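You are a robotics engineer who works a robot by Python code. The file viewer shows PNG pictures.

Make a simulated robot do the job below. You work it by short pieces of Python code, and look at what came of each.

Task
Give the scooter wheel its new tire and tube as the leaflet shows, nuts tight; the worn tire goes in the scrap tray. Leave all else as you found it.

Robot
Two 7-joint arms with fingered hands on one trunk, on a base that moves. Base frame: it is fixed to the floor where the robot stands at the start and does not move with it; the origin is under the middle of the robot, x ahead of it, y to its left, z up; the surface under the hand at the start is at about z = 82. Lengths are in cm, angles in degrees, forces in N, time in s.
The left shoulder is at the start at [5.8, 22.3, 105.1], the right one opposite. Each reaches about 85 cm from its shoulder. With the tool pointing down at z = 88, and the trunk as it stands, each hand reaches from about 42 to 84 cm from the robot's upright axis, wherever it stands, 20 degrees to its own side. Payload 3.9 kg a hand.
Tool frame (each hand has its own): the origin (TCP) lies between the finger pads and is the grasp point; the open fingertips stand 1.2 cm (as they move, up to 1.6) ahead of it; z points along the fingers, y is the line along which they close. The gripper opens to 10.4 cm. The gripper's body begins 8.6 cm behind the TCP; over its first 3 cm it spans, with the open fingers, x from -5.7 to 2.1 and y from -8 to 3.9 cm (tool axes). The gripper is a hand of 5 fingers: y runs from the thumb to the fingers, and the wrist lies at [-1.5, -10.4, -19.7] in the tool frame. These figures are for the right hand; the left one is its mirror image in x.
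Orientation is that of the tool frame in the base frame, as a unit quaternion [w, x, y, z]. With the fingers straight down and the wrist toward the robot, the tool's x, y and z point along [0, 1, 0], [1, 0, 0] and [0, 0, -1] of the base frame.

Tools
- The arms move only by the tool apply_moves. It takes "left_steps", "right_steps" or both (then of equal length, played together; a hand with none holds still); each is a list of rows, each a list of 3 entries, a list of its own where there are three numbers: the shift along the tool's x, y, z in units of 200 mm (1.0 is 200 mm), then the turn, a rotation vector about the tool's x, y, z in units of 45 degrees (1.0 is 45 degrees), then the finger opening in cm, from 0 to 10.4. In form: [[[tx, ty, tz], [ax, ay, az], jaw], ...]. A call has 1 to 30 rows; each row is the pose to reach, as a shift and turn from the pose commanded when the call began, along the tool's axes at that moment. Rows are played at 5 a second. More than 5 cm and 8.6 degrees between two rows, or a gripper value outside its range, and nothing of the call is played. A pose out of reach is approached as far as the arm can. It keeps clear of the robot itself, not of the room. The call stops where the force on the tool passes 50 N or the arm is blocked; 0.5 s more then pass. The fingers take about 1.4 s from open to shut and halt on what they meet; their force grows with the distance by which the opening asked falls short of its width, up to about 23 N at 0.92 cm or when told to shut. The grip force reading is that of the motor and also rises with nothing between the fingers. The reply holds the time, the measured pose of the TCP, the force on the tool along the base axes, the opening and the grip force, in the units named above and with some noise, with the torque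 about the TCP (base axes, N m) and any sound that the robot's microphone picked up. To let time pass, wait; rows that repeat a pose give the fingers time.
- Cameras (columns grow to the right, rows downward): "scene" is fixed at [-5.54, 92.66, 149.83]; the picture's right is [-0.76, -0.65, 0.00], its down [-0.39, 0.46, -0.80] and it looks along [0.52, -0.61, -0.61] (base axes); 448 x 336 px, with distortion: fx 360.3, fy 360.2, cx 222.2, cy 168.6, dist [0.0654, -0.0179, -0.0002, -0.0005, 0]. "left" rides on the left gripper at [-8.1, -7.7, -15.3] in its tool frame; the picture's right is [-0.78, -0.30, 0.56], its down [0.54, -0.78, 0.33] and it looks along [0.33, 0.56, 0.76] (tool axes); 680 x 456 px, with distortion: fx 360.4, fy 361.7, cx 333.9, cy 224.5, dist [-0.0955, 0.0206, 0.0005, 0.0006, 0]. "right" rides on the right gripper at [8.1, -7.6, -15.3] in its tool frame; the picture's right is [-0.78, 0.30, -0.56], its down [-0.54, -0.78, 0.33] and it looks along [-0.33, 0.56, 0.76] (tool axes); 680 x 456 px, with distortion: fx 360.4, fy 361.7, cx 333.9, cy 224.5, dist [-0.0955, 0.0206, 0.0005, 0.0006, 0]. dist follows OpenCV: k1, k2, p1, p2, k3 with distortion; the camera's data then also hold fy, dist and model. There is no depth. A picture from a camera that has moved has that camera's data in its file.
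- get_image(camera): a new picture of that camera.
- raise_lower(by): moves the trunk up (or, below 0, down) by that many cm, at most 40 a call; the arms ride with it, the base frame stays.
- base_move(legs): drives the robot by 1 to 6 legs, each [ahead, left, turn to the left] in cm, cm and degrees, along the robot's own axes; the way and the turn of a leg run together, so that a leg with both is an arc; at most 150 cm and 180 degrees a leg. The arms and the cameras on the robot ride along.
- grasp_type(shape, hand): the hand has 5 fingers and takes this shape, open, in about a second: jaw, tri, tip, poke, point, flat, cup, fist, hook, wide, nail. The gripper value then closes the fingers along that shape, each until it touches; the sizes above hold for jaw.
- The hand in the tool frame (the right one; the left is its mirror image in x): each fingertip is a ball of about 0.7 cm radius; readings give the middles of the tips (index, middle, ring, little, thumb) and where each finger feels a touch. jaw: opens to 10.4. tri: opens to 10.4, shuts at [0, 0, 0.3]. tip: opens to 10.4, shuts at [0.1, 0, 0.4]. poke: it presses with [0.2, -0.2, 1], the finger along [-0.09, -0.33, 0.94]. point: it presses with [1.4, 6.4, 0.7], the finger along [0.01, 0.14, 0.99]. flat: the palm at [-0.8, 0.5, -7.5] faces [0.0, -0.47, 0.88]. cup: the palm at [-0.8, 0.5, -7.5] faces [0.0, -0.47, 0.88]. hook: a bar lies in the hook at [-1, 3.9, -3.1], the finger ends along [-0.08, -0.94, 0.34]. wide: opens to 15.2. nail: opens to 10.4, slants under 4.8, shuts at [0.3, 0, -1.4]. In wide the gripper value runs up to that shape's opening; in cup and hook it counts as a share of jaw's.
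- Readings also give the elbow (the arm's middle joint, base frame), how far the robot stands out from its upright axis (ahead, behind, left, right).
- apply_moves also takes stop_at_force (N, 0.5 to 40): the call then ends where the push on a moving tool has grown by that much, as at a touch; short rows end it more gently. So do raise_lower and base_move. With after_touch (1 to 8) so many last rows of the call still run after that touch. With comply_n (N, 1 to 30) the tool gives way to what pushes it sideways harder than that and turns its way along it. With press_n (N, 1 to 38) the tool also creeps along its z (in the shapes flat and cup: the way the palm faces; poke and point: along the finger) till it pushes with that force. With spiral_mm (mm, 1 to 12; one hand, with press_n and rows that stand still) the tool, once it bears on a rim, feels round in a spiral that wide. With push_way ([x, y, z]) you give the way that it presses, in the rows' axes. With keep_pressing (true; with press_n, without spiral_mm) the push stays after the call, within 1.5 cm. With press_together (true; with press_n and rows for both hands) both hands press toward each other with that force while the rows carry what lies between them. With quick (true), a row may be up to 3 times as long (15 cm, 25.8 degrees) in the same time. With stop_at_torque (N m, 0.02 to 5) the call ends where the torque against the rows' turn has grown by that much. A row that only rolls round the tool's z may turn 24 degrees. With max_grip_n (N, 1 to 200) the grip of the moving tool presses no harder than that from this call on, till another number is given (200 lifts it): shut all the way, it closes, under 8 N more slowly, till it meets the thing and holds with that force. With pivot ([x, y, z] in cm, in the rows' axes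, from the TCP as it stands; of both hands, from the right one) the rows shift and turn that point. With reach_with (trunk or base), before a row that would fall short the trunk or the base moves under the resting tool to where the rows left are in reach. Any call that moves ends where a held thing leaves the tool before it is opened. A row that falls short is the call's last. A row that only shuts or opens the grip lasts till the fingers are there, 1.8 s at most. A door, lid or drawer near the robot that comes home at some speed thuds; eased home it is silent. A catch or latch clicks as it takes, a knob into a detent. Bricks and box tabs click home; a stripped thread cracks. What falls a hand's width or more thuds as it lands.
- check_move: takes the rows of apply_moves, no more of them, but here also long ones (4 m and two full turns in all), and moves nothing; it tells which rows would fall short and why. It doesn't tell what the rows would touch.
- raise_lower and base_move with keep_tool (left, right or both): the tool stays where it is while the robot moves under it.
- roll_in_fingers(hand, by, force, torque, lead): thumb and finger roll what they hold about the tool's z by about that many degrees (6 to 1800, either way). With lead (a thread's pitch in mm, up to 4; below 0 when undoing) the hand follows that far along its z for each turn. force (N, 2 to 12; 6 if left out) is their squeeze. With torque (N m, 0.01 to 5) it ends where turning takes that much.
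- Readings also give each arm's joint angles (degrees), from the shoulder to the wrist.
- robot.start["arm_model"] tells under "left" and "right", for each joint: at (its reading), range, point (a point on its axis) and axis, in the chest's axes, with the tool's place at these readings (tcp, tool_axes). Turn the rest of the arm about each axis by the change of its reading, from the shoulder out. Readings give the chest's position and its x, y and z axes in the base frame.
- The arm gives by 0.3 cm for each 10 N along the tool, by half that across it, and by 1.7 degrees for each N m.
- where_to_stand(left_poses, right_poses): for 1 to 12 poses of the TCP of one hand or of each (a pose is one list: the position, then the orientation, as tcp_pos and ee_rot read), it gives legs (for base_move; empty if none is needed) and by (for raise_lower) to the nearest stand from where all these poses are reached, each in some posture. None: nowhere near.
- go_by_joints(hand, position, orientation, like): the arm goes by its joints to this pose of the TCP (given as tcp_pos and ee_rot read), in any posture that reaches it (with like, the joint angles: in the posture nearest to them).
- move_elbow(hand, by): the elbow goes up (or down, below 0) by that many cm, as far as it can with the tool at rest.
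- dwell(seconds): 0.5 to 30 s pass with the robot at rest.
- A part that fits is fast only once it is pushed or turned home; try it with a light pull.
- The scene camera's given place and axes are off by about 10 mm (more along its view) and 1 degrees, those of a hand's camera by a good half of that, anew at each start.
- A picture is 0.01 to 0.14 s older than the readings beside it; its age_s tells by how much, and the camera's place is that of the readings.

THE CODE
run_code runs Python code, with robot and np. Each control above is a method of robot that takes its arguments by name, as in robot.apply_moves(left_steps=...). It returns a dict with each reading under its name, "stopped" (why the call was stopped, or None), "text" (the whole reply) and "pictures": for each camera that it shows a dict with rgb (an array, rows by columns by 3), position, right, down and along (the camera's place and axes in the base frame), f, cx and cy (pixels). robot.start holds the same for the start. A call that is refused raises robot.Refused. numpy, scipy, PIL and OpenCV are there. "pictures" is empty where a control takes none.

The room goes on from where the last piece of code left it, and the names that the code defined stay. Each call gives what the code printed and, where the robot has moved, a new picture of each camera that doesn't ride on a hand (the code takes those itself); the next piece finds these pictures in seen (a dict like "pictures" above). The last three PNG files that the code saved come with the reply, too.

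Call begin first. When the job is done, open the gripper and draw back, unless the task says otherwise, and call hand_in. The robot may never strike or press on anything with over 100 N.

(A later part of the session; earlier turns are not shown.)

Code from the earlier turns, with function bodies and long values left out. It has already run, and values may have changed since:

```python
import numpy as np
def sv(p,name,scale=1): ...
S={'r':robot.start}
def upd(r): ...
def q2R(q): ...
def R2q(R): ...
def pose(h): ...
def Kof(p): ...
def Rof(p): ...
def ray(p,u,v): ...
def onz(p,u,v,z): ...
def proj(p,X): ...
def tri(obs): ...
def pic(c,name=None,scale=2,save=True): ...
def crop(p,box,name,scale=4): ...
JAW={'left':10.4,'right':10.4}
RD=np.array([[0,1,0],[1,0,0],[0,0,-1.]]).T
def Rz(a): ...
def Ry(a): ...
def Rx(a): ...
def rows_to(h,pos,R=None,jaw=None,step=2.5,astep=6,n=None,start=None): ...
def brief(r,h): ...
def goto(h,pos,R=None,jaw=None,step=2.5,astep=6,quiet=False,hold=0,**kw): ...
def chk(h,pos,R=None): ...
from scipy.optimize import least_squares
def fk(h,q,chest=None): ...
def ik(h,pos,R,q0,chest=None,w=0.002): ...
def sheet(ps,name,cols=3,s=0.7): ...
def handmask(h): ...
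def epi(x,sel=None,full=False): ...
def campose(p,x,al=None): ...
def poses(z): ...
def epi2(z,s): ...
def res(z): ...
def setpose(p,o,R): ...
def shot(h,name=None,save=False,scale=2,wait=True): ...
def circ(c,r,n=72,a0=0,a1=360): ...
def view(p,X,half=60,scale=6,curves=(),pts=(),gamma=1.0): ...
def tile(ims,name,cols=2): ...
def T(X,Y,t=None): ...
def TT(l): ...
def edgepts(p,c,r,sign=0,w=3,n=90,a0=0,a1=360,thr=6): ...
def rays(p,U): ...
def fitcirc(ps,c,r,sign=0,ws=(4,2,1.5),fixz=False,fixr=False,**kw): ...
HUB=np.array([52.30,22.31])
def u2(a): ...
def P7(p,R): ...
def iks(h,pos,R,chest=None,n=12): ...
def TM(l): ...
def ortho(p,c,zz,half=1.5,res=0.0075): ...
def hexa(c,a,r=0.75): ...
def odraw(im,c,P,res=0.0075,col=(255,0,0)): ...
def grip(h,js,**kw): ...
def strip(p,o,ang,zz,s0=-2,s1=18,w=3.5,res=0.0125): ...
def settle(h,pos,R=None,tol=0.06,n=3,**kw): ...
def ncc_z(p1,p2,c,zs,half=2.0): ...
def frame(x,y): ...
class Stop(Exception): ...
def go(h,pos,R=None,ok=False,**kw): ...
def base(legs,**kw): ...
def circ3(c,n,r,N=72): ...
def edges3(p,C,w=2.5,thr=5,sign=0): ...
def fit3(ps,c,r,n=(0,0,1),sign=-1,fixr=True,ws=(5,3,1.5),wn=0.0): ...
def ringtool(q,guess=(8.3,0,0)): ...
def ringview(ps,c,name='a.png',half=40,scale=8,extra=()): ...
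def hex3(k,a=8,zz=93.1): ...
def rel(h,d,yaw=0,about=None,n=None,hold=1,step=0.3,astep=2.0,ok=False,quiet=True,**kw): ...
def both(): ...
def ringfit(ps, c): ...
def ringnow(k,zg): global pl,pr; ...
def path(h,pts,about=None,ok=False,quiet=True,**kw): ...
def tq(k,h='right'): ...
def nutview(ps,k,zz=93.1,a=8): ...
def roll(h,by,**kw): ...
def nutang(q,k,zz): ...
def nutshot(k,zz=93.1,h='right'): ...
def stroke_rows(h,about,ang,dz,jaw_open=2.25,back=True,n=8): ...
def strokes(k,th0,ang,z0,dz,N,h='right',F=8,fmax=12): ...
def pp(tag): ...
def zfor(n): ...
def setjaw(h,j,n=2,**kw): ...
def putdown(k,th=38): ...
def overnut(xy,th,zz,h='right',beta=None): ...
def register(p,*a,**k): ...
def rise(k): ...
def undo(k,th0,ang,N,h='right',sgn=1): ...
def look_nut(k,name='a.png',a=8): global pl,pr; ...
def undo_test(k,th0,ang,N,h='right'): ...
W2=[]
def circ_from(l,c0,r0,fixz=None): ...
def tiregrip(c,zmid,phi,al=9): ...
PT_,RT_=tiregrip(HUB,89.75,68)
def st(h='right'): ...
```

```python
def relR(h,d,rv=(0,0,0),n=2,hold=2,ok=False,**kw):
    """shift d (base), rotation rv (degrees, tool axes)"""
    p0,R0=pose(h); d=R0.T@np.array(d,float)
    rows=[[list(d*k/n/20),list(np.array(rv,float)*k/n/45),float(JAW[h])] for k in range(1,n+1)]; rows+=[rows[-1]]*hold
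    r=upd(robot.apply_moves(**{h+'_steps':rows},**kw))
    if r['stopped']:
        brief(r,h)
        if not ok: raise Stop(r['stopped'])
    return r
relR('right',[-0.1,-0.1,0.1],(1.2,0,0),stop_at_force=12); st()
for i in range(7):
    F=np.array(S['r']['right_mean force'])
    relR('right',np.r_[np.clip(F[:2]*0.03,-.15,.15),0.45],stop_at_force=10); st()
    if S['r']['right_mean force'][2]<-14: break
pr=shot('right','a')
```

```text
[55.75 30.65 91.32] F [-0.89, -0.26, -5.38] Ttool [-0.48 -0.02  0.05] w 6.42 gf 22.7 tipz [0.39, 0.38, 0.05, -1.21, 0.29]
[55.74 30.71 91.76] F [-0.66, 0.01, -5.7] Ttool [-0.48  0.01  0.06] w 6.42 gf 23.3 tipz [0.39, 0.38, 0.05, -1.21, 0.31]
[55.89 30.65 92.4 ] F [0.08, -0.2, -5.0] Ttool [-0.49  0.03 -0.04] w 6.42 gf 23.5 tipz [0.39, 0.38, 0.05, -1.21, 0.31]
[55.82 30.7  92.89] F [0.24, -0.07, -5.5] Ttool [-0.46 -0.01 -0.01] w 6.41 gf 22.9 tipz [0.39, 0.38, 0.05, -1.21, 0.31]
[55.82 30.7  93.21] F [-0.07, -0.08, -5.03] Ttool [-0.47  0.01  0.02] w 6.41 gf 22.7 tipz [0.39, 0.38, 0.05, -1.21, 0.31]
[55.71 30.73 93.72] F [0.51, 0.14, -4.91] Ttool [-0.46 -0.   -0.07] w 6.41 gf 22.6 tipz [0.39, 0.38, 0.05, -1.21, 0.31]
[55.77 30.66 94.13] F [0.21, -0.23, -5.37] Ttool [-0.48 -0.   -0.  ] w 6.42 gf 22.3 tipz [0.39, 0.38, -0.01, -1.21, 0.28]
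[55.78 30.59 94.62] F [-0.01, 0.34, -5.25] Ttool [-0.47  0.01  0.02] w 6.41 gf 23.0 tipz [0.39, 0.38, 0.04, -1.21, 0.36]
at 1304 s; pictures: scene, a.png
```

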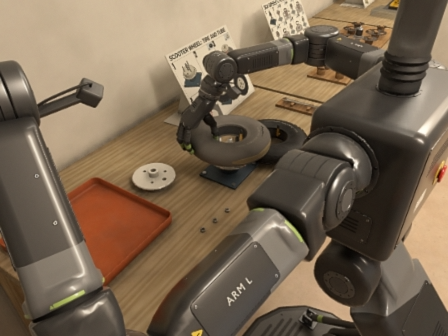

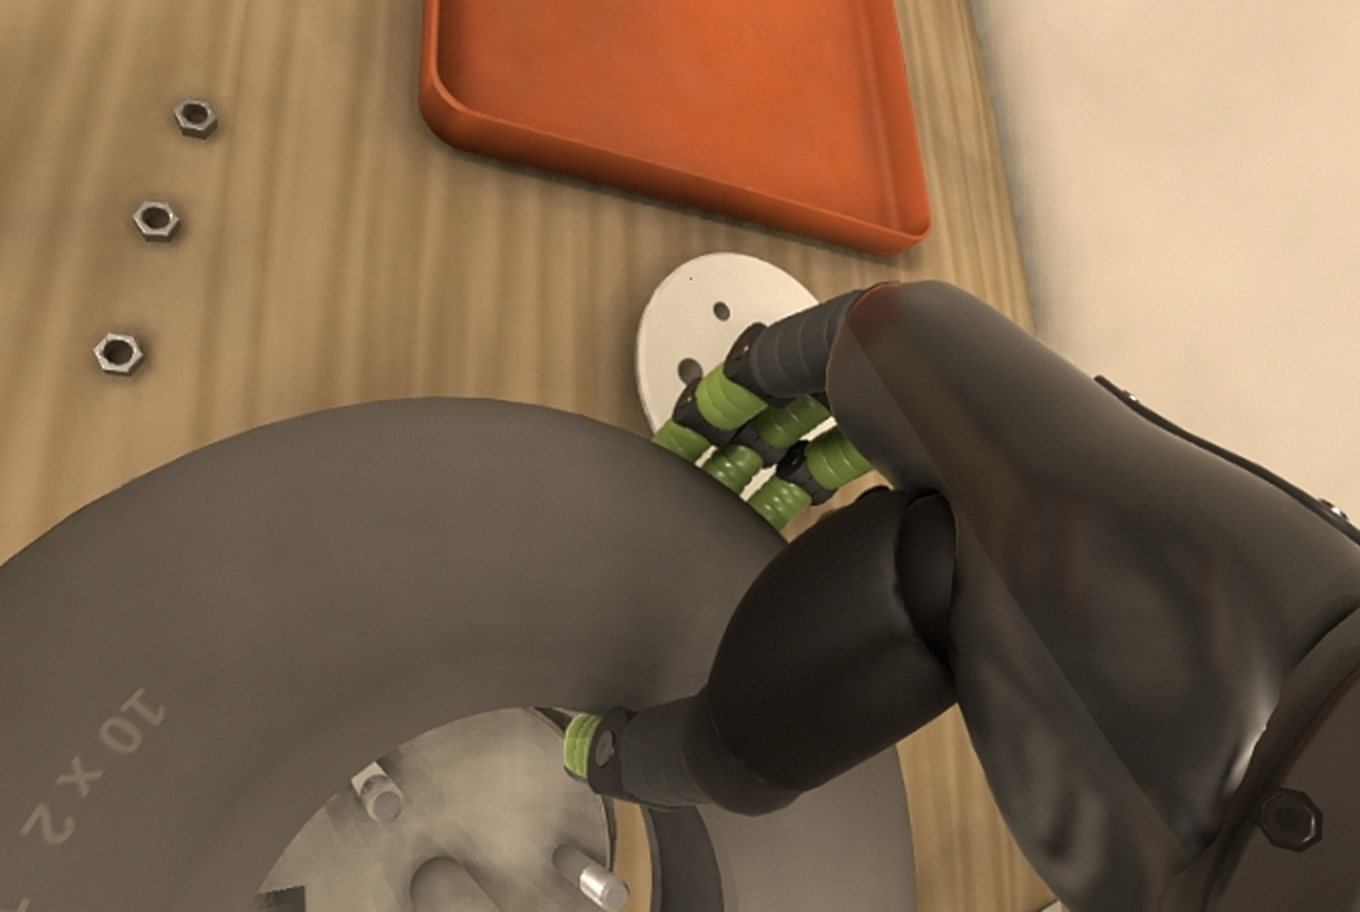

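```python
relR('right',[0,0,6],n=10,stop_at_force=8); st()
TRAY=np.array([61.66,65.85])
Pd,Rd=tiregrip(TRAY,85.4,53)
print(robot.where_to_stand(right_poses=[P7(Pd,Rd),P7(Pd+[0,0,12],Rd)])['text'])
q=shot('left','a')
```

```text
[ 55.72  30.71 100.64] F [-0.16, -0.43, -5.16] Ttool [-0.44 -0.01  0.03] w 6.42 gf 23.1 tipz [0.41, 0.38, 0.04, -1.21, 0.33]
legs: [[7.5, 15.0, 0.0], [0.0, 0.0, 30.0]]
by: -10.0
at 1307 s; pictures: scene, a.png
```

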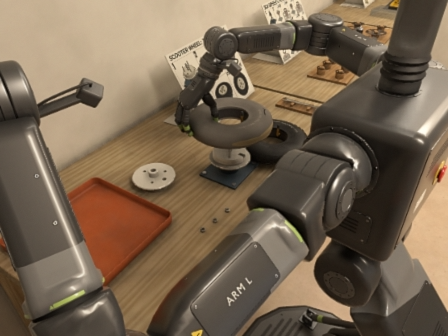

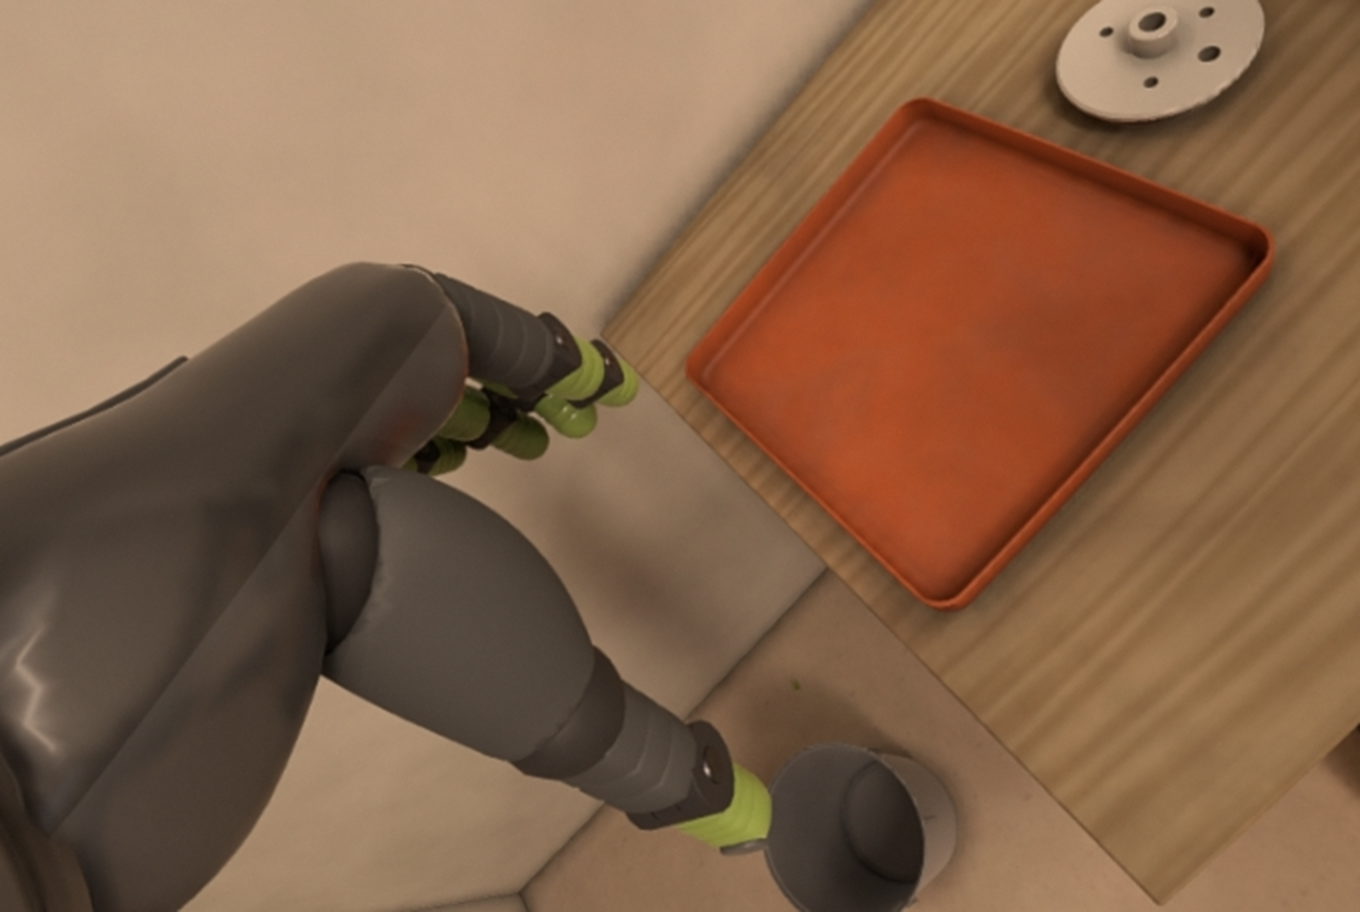

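```python
r=go('left',[36,66,120],Rz(-10)@RD,quiet=True)
assert S['r']['right_gripper_width']>6
base([[-3.5,18,0],[0,0,26]]); st()
assert S['r']['right_gripper_width']>6
Pd,Rd=tiregrip(TRAY,85.4,56,al=9.3)
chk('right',Pd+[0,0,6],Rd)
r=go('right',Pd+[0,0,12],Rd,step=1.5,astep=4,hold=1); print(r['right_joint angles'])
r=go('right',Pd+[0,0,4],Rd,step=1.0,hold=1,stop_at_force=6)
q=shot('right','a')
```

```text
base [5.05, 50.32, 26.1] None
[ 48.32  69.44 100.57] F [0.2, -0.1, -4.3] Ttool [-0.45 -0.01 -0.02] w 6.42 gf 23.3 tipz [0.41, 0.38, 0.04, -1.21, 0.33]
every row is in reach
right fingertips at the last pose, as now bent (base frame): [[68.2, 76.9, 91.3], [69.7, 76.0, 91.2], [70.9, 74.9, 91.7], [72.2, 74.0, 92.9], [64.3, 70.0, 92.7]]
right t 1316.6 pos [66.62, 73.5, 98.1] q [-0.023, 0.29, 0.953, -0.08] F [-0.5, -0.8, -4.9] T [0.4, -0.27, 0.01] w 6.42 gf 23.3 stop None
   >> right_touch: [[0.63, 3.35, 0.45], [-0.96, 3.41, 0.49], [-2.55, 3.14, 0.07], -, [0.03, -3.86, -0.11]]
   >> right joints allow a turn about the tool's z of: [70.0, -30.0]
[95.3, 12.6, -92.7, 48.9, 90.4, -63.0, 6.9]
right t 1320.6 pos [66.8, 73.38, 90.52] q [-0.024, 0.293, 0.953, -0.077] F [-0.1, 0.1, -4.7] T [0.35, -0.22, -0.01] w 6.42 gf 22.9 stop None
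   >> right_touch: [[0.57, 3.44, 0.51], [-0.99, 3.37, 0.54], [-2.59, 3.14, 0.05], -, [-0.05, -3.81, -0.14]]
   >> right joints allow a turn about the tool's z of: [70.0, -30.0]
at 1321 s; pictures: scene, a.png
```

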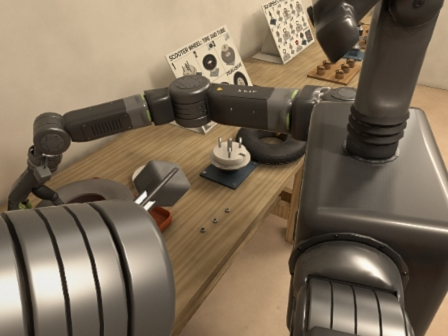

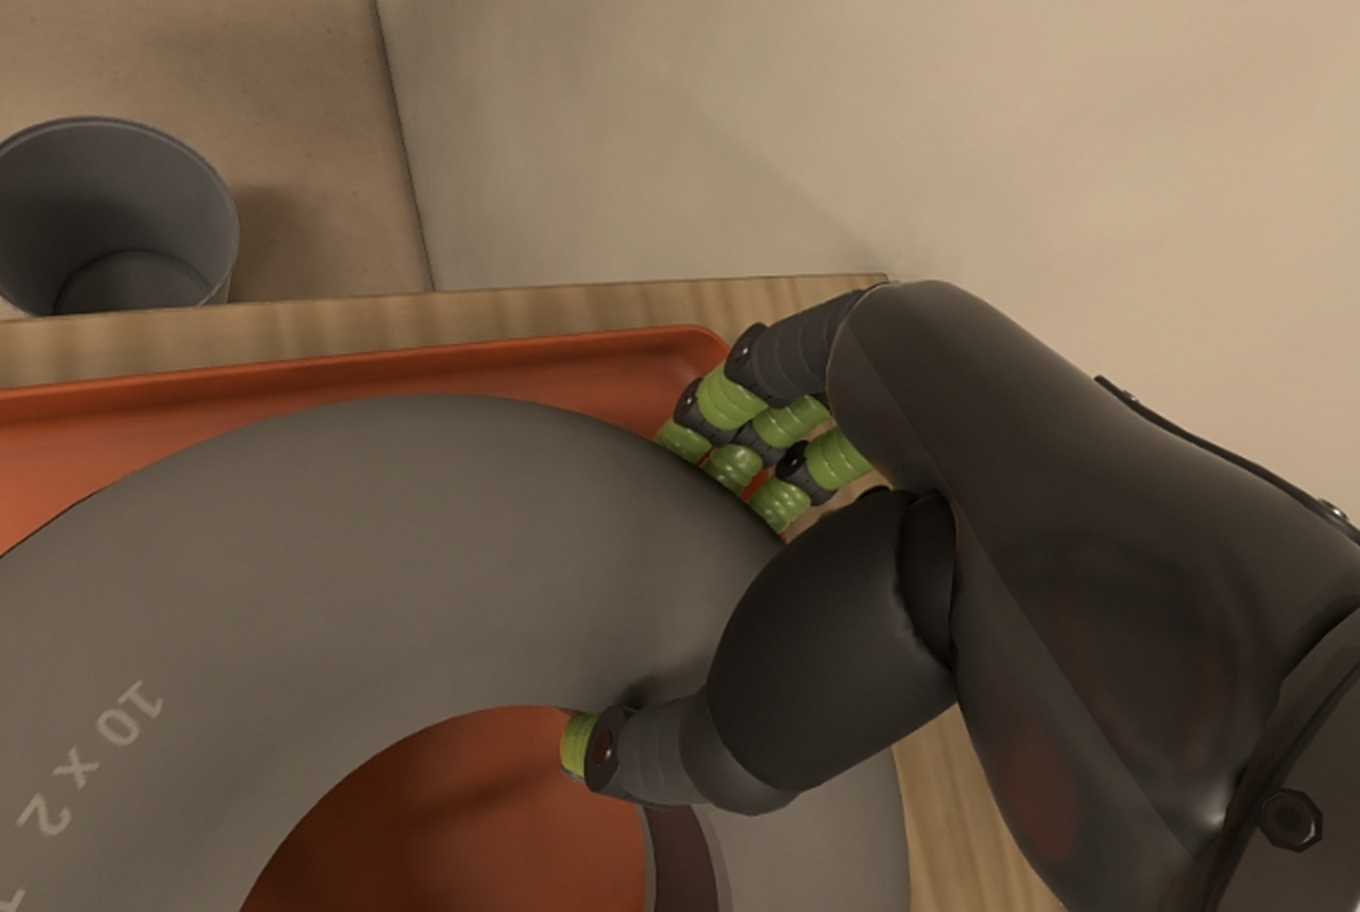

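```python
r=go('right',Pd+[0,0,-0.6],Rd,step=0.25,stop_at_force=4,ok=True)
upd(robot.dwell(seconds=0.6)); st()
for i in range(3):
    if S['r']['right_mean force'][2]<-1.5: relR('right',[0,0,-0.12],n=1); st()
assert pose('right')[0][2]<86.7
setjaw('right',7.4,1); r=setjaw('right',8.8,2); st()
r=rel('right',[0,0,5],step=0.7,stop_at_force=4)
r=rel('right',[0,0,9],step=2)
r=go('right',[58,62,106],Rz(40)@RD,quiet=True)
q=shot('right','a')
```

```text
right t 1325.7 pos [66.8, 73.55, 86.02] q [-0.025, 0.289, 0.954, -0.077] F [-1.9, 0.6, -3.5] T [0.28, -0.25, -0.04] w 6.41 gf 23.0 stop stopped in row 20 (right hand): the force on the tool changed by as much as was asked; the commanded pose now lies on the row's line, as far along as the tool got
   >> right_touch: [[0.61, 3.39, 0.48], [-1.04, 3.42, 0.54], [-2.62, 3.1, 0.02], -, [0.06, -3.79, -0.15]]
   >> right joints allow a turn about the tool's z of: [70.0, -20.0]
   >> stopped in row 20 (right hand): the force on the tool changed by as much as was asked; the commanded pose now lies on the row's line, as far along as the tool got
[66.75 73.55 86.03] F [-0.13, 0.27, -3.95] Ttool [-0.33  0.02  0.01] w 6.41 gf 22.9 tipz [0.41, 0.38, 0.04, -1.21, 0.33]
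[66.71 73.46 86.06] F [0.64, 0.62, -2.42] Ttool [-0.34 -0.02  0.  ] w 6.38 gf 22.8 tipz [0.41, 0.38, 0.04, -1.21, 0.33]
[66.73 73.47 86.03] F [-0.77, -0.8, 1.32] Ttool [-0.33 -0.05  0.06] w 6.38 gf 22.7 tipz [0.41, 0.38, 0.04, -1.21, 0.25]
[66.78 73.68 86.03] F [0.33, -0.32, -0.01] Ttool [ 0.   -0.02 -0.01] w 8.84 gf 0.1 tipz [0.46, 0.42, 0.12, -1.64, 0.27]
at 1338 s; pictures: scene, a.png
```

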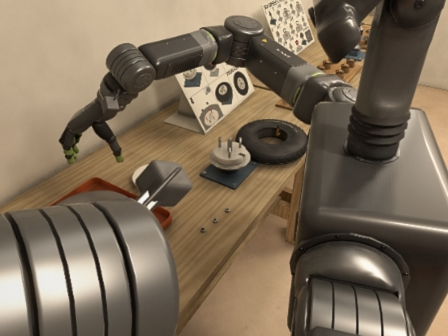

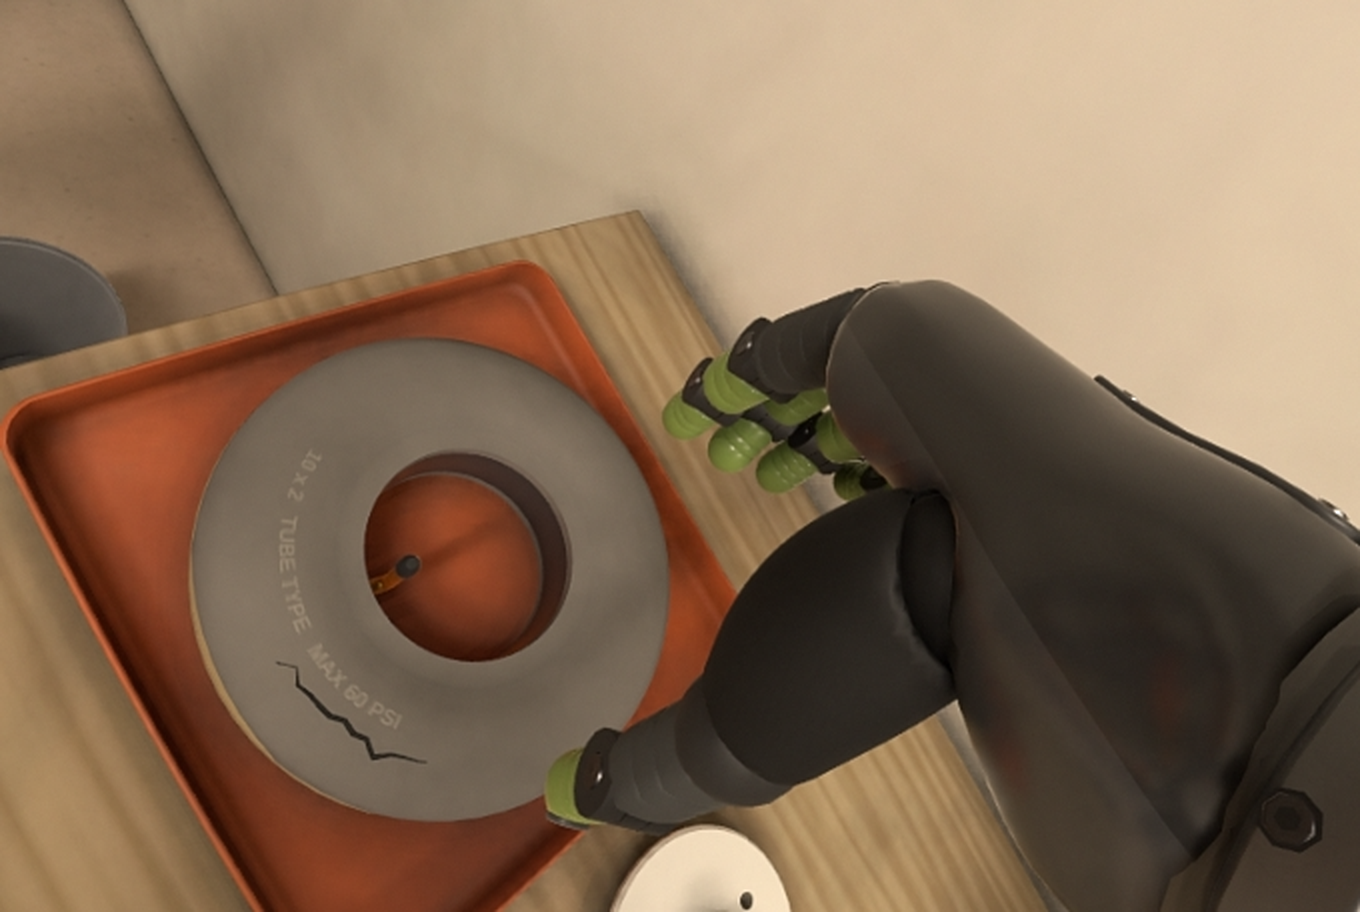

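```python
r=go('right',[50,55,110],Rz(60)@RD,quiet=True)
base([[0,0,-26]]); x_,y_,h_=S['r']['robot x, y, heading']
base([[7-x_,22-y_,-h_]])
print(pose('right')[0],pose('left')[0])
W3=[]
for pos,th in (([54,19,103],40),([53,0,101],30),([53,2,100],85),([50,6,100],130)):
    r=go('right',pos,Rz(th)@RD,quiet=True); W3.append(shot('right')); print(r['right_joint angles'])
sheet(W3,'a.png',2,1.0)
Pn,Rn_=tiregrip([50.0,2.5],85.05,154); chk('right',Pn,Rn_)
```

```text
base [5.04, 50.69, -0.1] None
base [7.35, 21.18, -0.1] None
[ 49.47   5.77 109.78] [ 34.18  54.88 119.94]
[101.9, 33.8, -92.3, 108.9, 75.0, -60.9, 41.3]
[98.2, 64.3, -91.6, 116.9, 78.7, -58.3, 26.6]
[91.1, 55.1, -86.1, 95.5, 116.9, -67.6, -49.4]
[90.7, 41.1, -83.6, 85.9, 125.7, -91.4, -83.5]
every row is in reach
right fingertips at the last pose, as now bent (base frame): [[36.9, 8.1, 84.7], [37.7, 9.7, 84.8], [38.3, 11.1, 85.1], [38.8, 12.7, 86.7], [46.3, 4.2, 86.4]]
at 1356 s; pictures: scene, a.png
```

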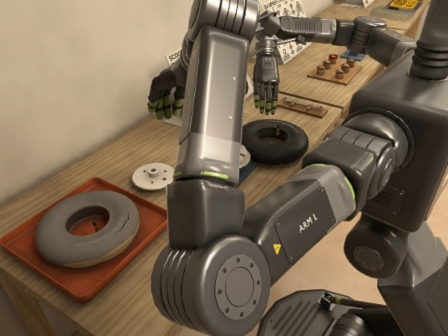

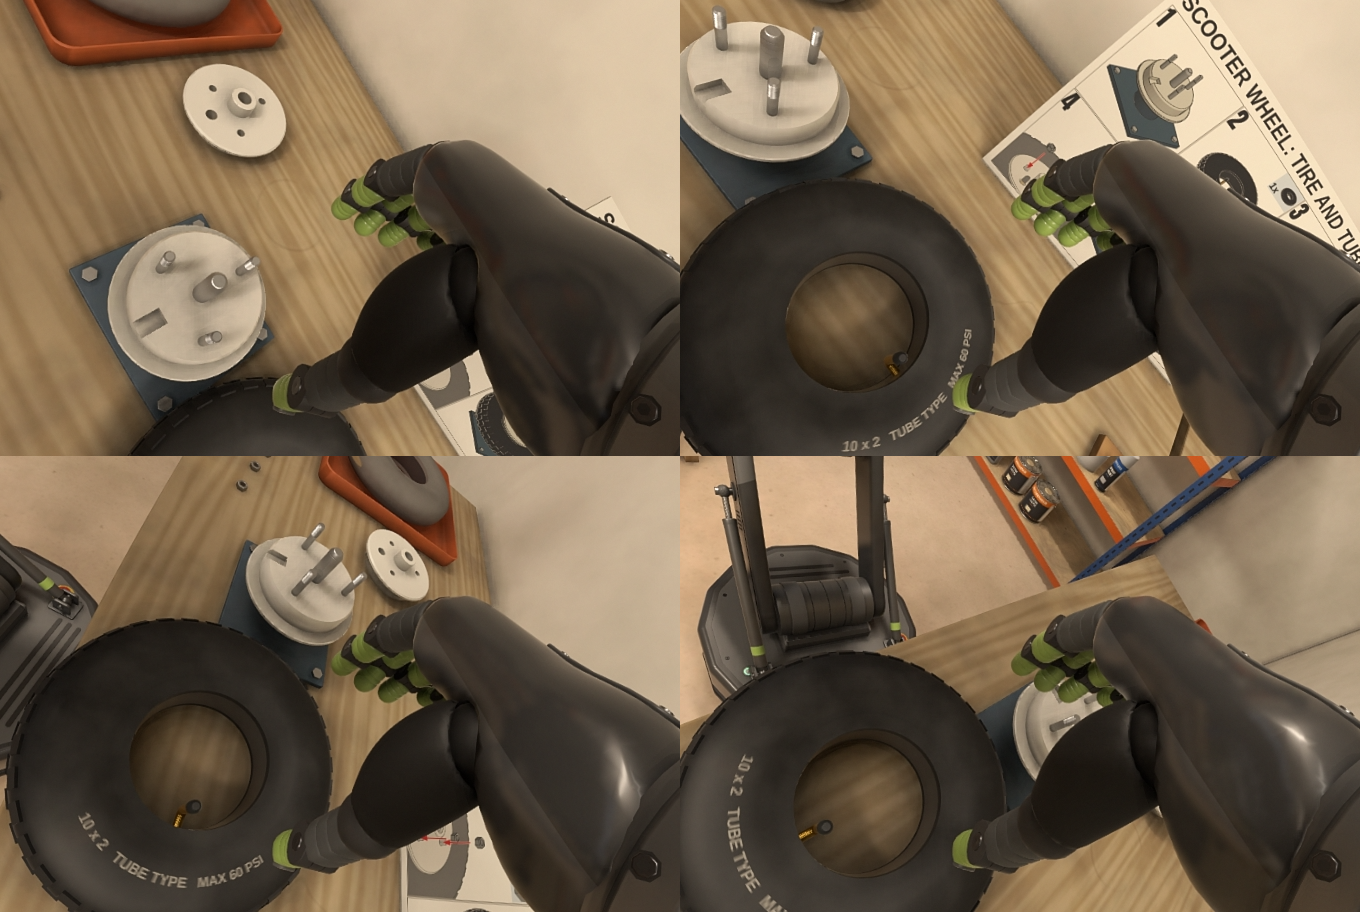

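```python
NT=[W3[1],W3[2],W3[3],W2[2],W2[3]]
vt=np.array([50.285,-1.337,88.9])
tile([view(q,vt-[0,0,1.5],half=40,scale=6,gamma=0.55) for q in NT]+[view(W3[0],np.r_[HUB+4.3*u2(188),90],half=40,scale=6)],'a.png',3)
v=fitcirc(NT,[50.0,2.5,87.0],5.3,0,ws=(4,2,1.2),thr=2); print(v)
v2=fitcirc([W3[0],W3[1],W3[2]],[52.3,22.3,90.0],5.12,0,ws=(3,2,1.2),thr=3); print(v2)
t2=S['tile']
tile([view(q,v[0][:3],half=100,scale=4,gamma=0.5,curves=[circ(v[0][:3],v[0][3])]) for q in NT[:3]]+[view(W3[0],v2[0][:3],half=100,scale=4,curves=[circ(v2[0][:3],v2[0][3])])],'b.png',2)
S['tile']=t2
```

```text
(array([49.94 ,  2.449, 87.015,  5.245]), 365, np.float64(0.028563668480145132))
(array([52.283, 22.313, 89.754,  5.047]), 206, np.float64(0.0344869116135853))
at 1356 s; pictures: a.png, b.png
```

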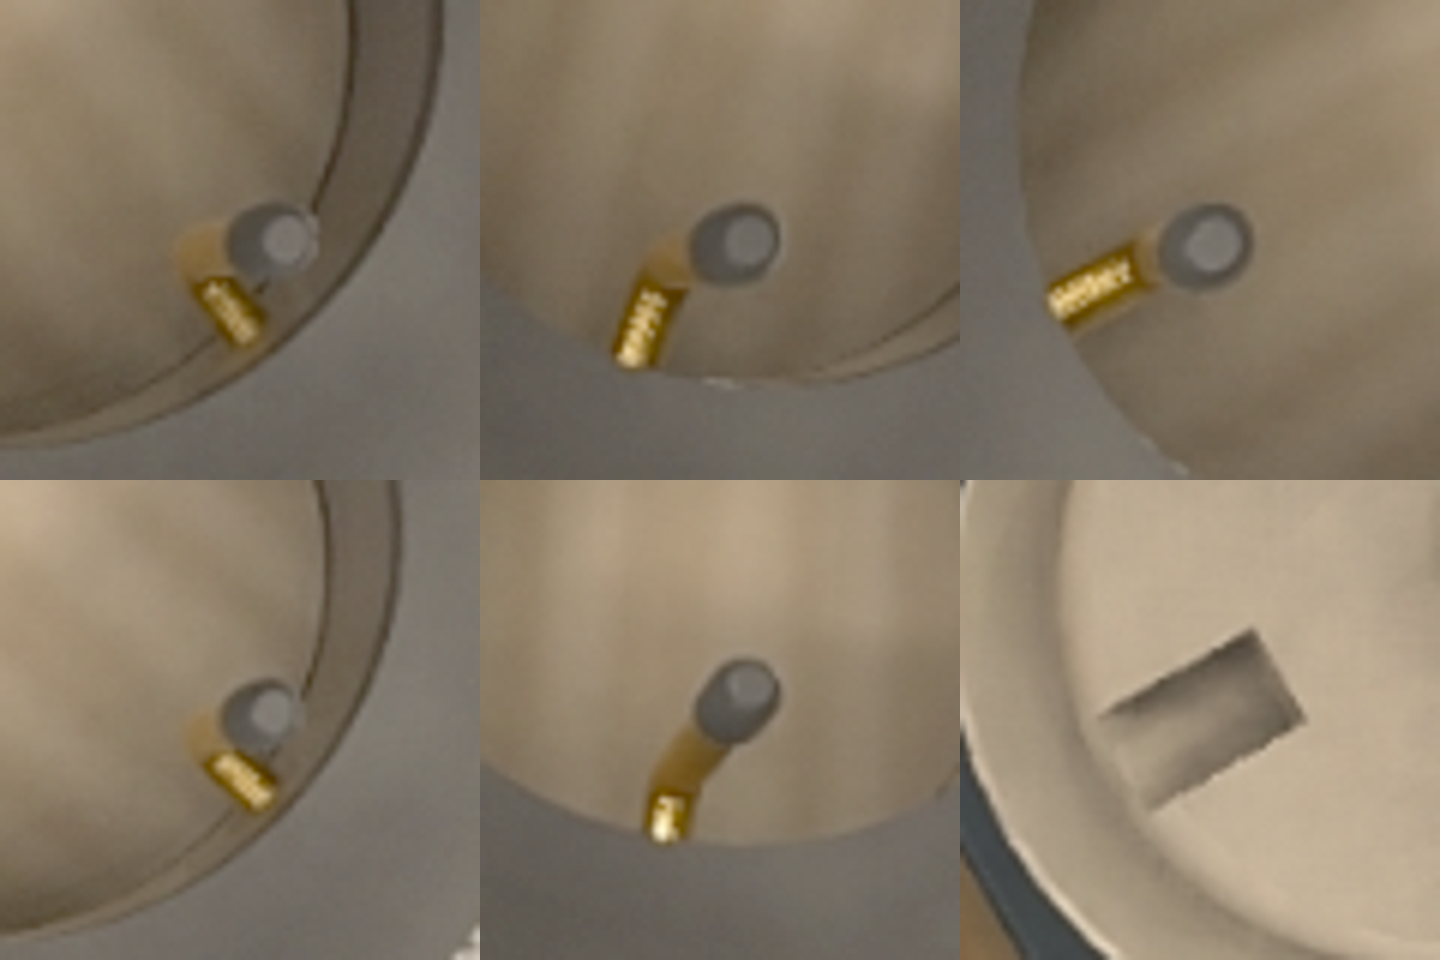

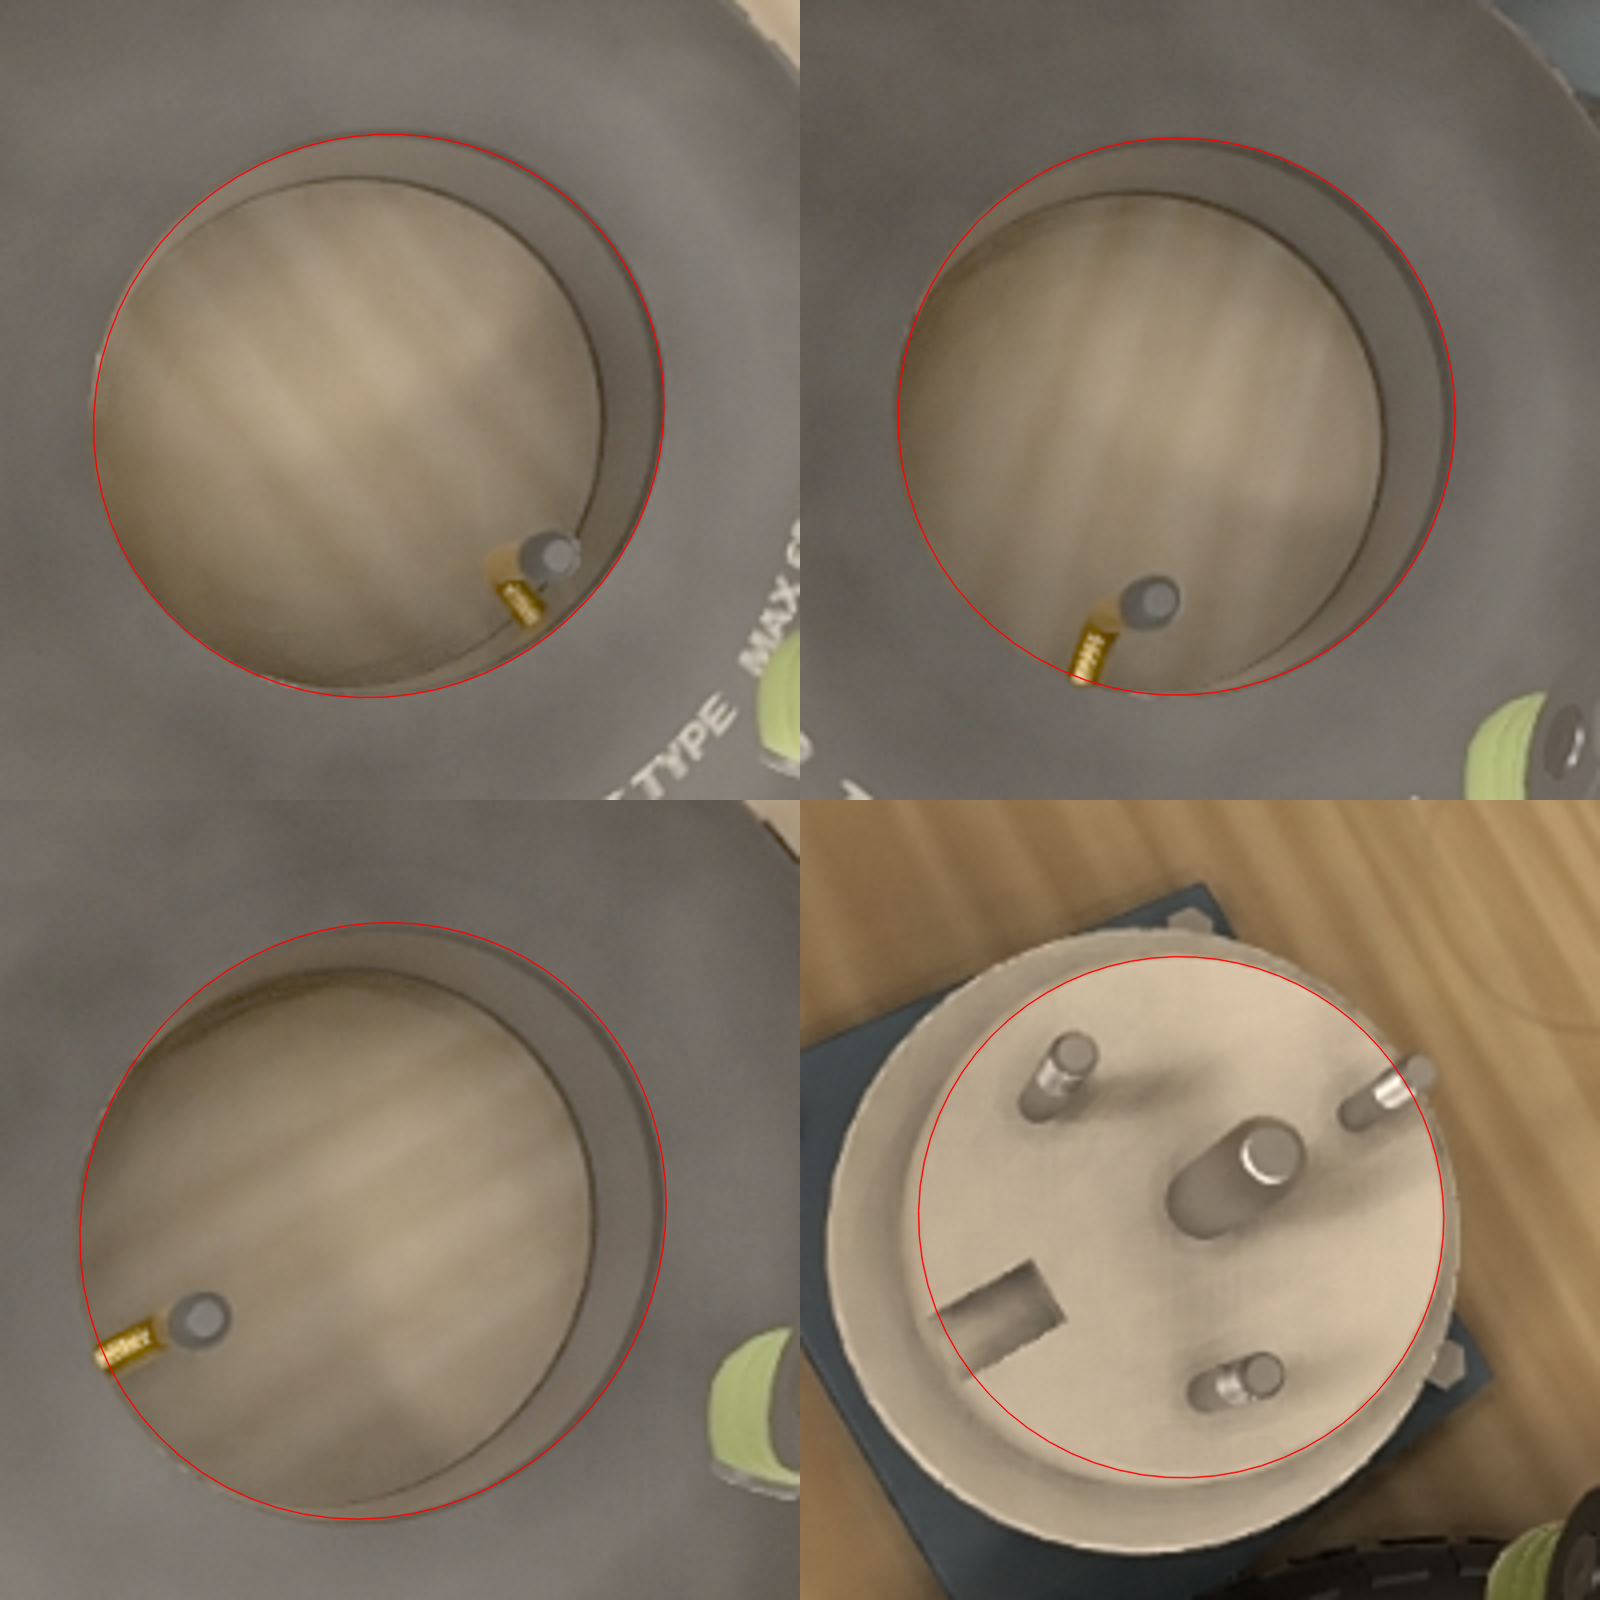

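```python
vt,e=TT([(287,240),(749,241),(1211,242),(272,715),(750,687)]); NC=np.array([49.95,2.45]); d=vt[:2]-NC; VA=np.degrees(np.arctan2(d[1],d[0])); print(vt,e,np.linalg.norm(d),VA)
n1=onz(*T(1255,629),89.95); n2=onz(*T(1306,720),89.95); d=(n1+n2)[:2]/2-HUB; print('notch',np.degrees(np.arctan2(d[1],d[0]))%360,np.linalg.norm(n1-n2))
ZM=85.0
PH=VA+240
Pn,Rn_=tiregrip(NC,ZM,PH)
r=go('left',[42,52,112],Rz(-20)@RD,quiet=True)
r=go('right',Pn+[0,0,7],Rn_,jaw=9.2,hold=2); settle('right',Pn+[0,0,3.5],Rn_); print(S['r']['right_joint angles'])
r=go('right',Pn,Rn_,step=0.4,stop_at_force=3,ok=True,hold=1); settle('right',Pn,Rn_,tol=0.1); print(Pn,pose('right')[0])
pr=shot('right','a')
```

```text
[50.244 -1.416 89.034] [0.04, 0.05, 0.07, 0.05, 0.03] 3.877135229346589 -85.65026885704675
notch 187.78698998171865 1.2469543196652322
right t 1359.7 pos [41.73, 6.46, 92.95] q [0.043, -0.531, 0.844, -0.066] F [0.4, -0.8, 0.0] T [0.0, 0.0, 0.01] w 9.24 gf 0.1 stop None
   >> left_mean force: [0.03, -0.07, 0.01]
   >> right_mean force: [-0.59, 0.03, 0.12]
   >> right joints allow a turn about the tool's z of: [110.0, -120.0]
[83.3, 43.0, -91.5, 106.8, 109.7, -85.2, -92.6]
right t 1364.3 pos [41.79, 6.41, 85.88] q [0.041, -0.534, 0.842, -0.065] F [0.0, -0.9, -0.2] T [0.03, -0.01, 0.03] w 9.24 gf 0.1 stop None
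   >> right joints allow a turn about the tool's z of: [170.0, -140.0]
[41.7    6.412 85.846] [41.64  6.52 85.88]
at 1367 s; pictures: scene, a.png
```

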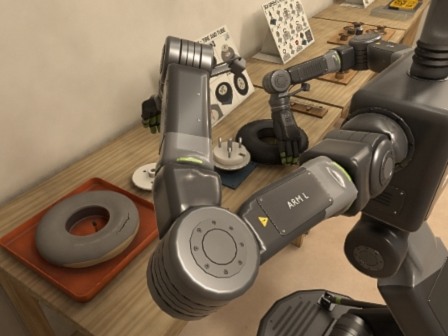

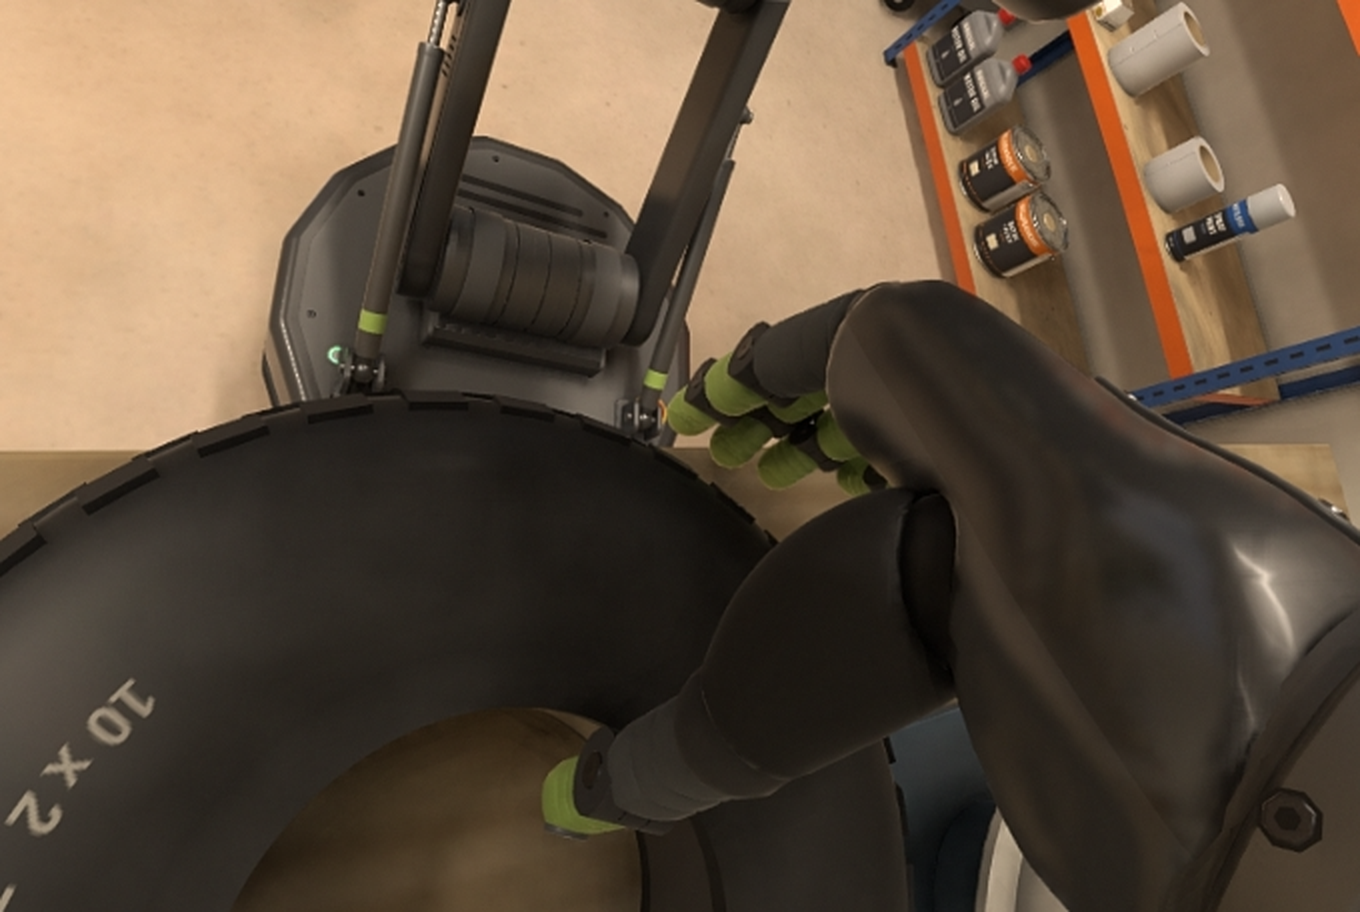

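```python
settle('right',np.r_[Pn[:2],85.55],Rn_,tol=0.08); print(pose('right')[0])
r=grip('right',[8.2,7.8,7.4,0,0],max_grip_n=10)
r=grip('right',[0,0,0],max_grip_n=200); st()
G0=pose('right')
relR('right',np.r_[-0.3*u2(83),0.9],(1.2,0,0),n=4,stop_at_force=12); st()
relR('right',np.r_[-0.5*u2(83),2],n=4,stop_at_force=8); st()
```

```text
[41.73  6.44 85.47]
right t 1371.2 pos [41.72, 6.4, 85.58] q [0.043, -0.528, 0.846, -0.066] F [2.9, -1.2, 1.5] T [0.0, 0.04, -0.02] w 7.4 gf 9.7 stop None
   >> left_mean force: [-0.08, -0.08, 0.03]
   >> right_mean force: [1.81, -0.94, 0.27]
   >> right_touch: [[0.64, 3.58, 0.45], [-0.99, 3.57, 0.51], -, -, [-0.01, -3.57, -0.01]]
   >> right joints allow a turn about the tool's z of: [170.0, -140.0]
   tips [[0.58, 4.17, 0.53], [-1.02, 4.22, 0.45], [-2.65, 4.05, 0.1], [-4.3, 4.08, -1.22], [0.04, -4.14, 0.44]]
right t 1372.1 pos [41.8, 6.39, 85.45] q [0.043, -0.531, 0.844, -0.063] F [2.2, 0.1, 0.4] T [-0.02, 0.02, 0.01] w 6.73 gf 22.6 stop None
   >> left_mean force: [-0.13, -0.29, -0.38]
   >> right_mean force: [2.69, -1.1, 0.33]
   >> right_touch: [[0.46, 3.7, 0.54], [-1.01, 3.7, 0.49], [-2.65, 3.47, 0.11], -, [0.07, -3.6, 0.1]]
   >> right joints allow a turn about the tool's z of: [170.0, -140.0]
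   tips [[0.6, 4.16, 0.47], [-1.17, 4.17, 0.39], [-2.65, 3.93, 0.11], [-4.33, 4.02, -1.2], [0.17, -3.96, 0.4]]
[41.8   6.39 85.45] F [2.69, -1.1, 0.33] Ttool [-0.01  0.02 -0.01] w 6.73 gf 22.6 tipz [0.47, 0.39, 0.11, -1.2, 0.4]
[41.67  6.16 86.2 ] F [0.2, 0.42, -5.41] Ttool [-0.47 -0.01 -0.02] w 6.73 gf 22.9 tipz [0.47, 0.35, 0.11, -1.2, 0.4]
[41.53  5.65 88.46] F [-0.02, 0.01, -5.74] Ttool [-0.48  0.01  0.01] w 6.74 gf 23.0 tipz [0.47, 0.35, 0.11, -1.2, 0.45]
at 1375 s; pictures: scene
```

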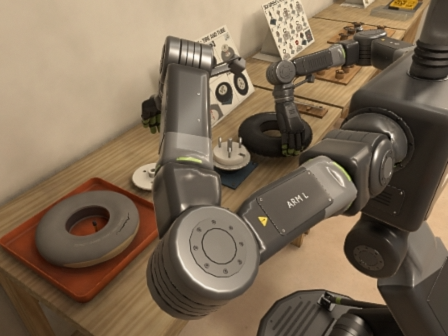

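```python
relR('right',[0,0,11],n=12,stop_at_force=8); st()
rel('right',[0,0,0],yaw=(188.1-360)-VA,about=NC+[-0.1,-0.8],astep=4); st()
Q=Rz((188.1-360)-VA)
Pf=np.r_[HUB,90.0]+Q@(G0[0]-np.r_[NC,85.0]); Rf=Q@G0[1]@Rx(0.4); print(Pf)
r=go('right',Pf+[0,0,9],Rf,step=1.2,hold=1)
r=go('right',Pf+[0,0,6.0],Rf,step=0.6,hold=1,stop_at_force=4); settle('right',Pf+[0,0,6.0],Rf); st()
r=go('left',[40,36,108],Rz(-10)@RD,quiet=True); print(r['left_joint angles'],r['left_tcp_pos'])
pl=shot('left','a'); pr=shot('right','b',wait=False)
```

```text
[41.6   5.76 99.33] F [0.07, 0.01, -5.23] Ttool [-0.48  0.06 -0.  ] w 6.38 gf 22.9 tipz [0.44, 0.35, -0.03, -1.2, 0.28]
[53.29 10.03 99.46] F [0.8, -0.4, -5.0] Ttool [-0.46  0.04  0.02] w 6.43 gf 22.7 tipz [0.41, 0.35, -0.03, -1.2, 0.3]
[55.698 30.7   90.45 ]
right t 1389.8 pos [55.67, 30.67, 99.38] q [-0.014, 0.189, 0.978, -0.082] F [-0.1, -0.1, -6.2] T [0.45, -0.19, 0.01] w 6.43 gf 23.4 stop None
   >> right_touch: [[0.6, 3.7, 0.49], [-0.98, 3.68, 0.37], [-2.54, 3.39, 0.06], -, [0.11, -3.41, -0.04]]
   >> right joints allow a turn about the tool's z of: [120.0, -60.0]
right t 1391.4 pos [55.83, 30.92, 96.5] q [-0.013, 0.188, 0.979, -0.078] F [-0.2, -0.1, -5.8] T [0.46, -0.17, 0.03] w 6.43 gf 23.5 stop None
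   >> right_touch: [[0.54, 3.65, 0.61], [-1.0, 3.67, 0.44], [-2.58, 3.41, 0.09], -, [0.03, -3.53, 0.07]]
   >> right joints allow a turn about the tool's z of: [120.0, -60.0]
[55.73 30.72 96.42] F [-0.3, 0.8, -5.7] Ttool [-0.49  0.   -0.01] w 6.43 gf 22.5 tipz [0.41, 0.23, -0.03, -1.2, 0.26]
[-25.2, 133.9, 50.7, 143.7, 84.7, -58.1, 84.3] [39.98, 36.1, 107.99]
at 1394 s; pictures: scene, a.png, b.png
```

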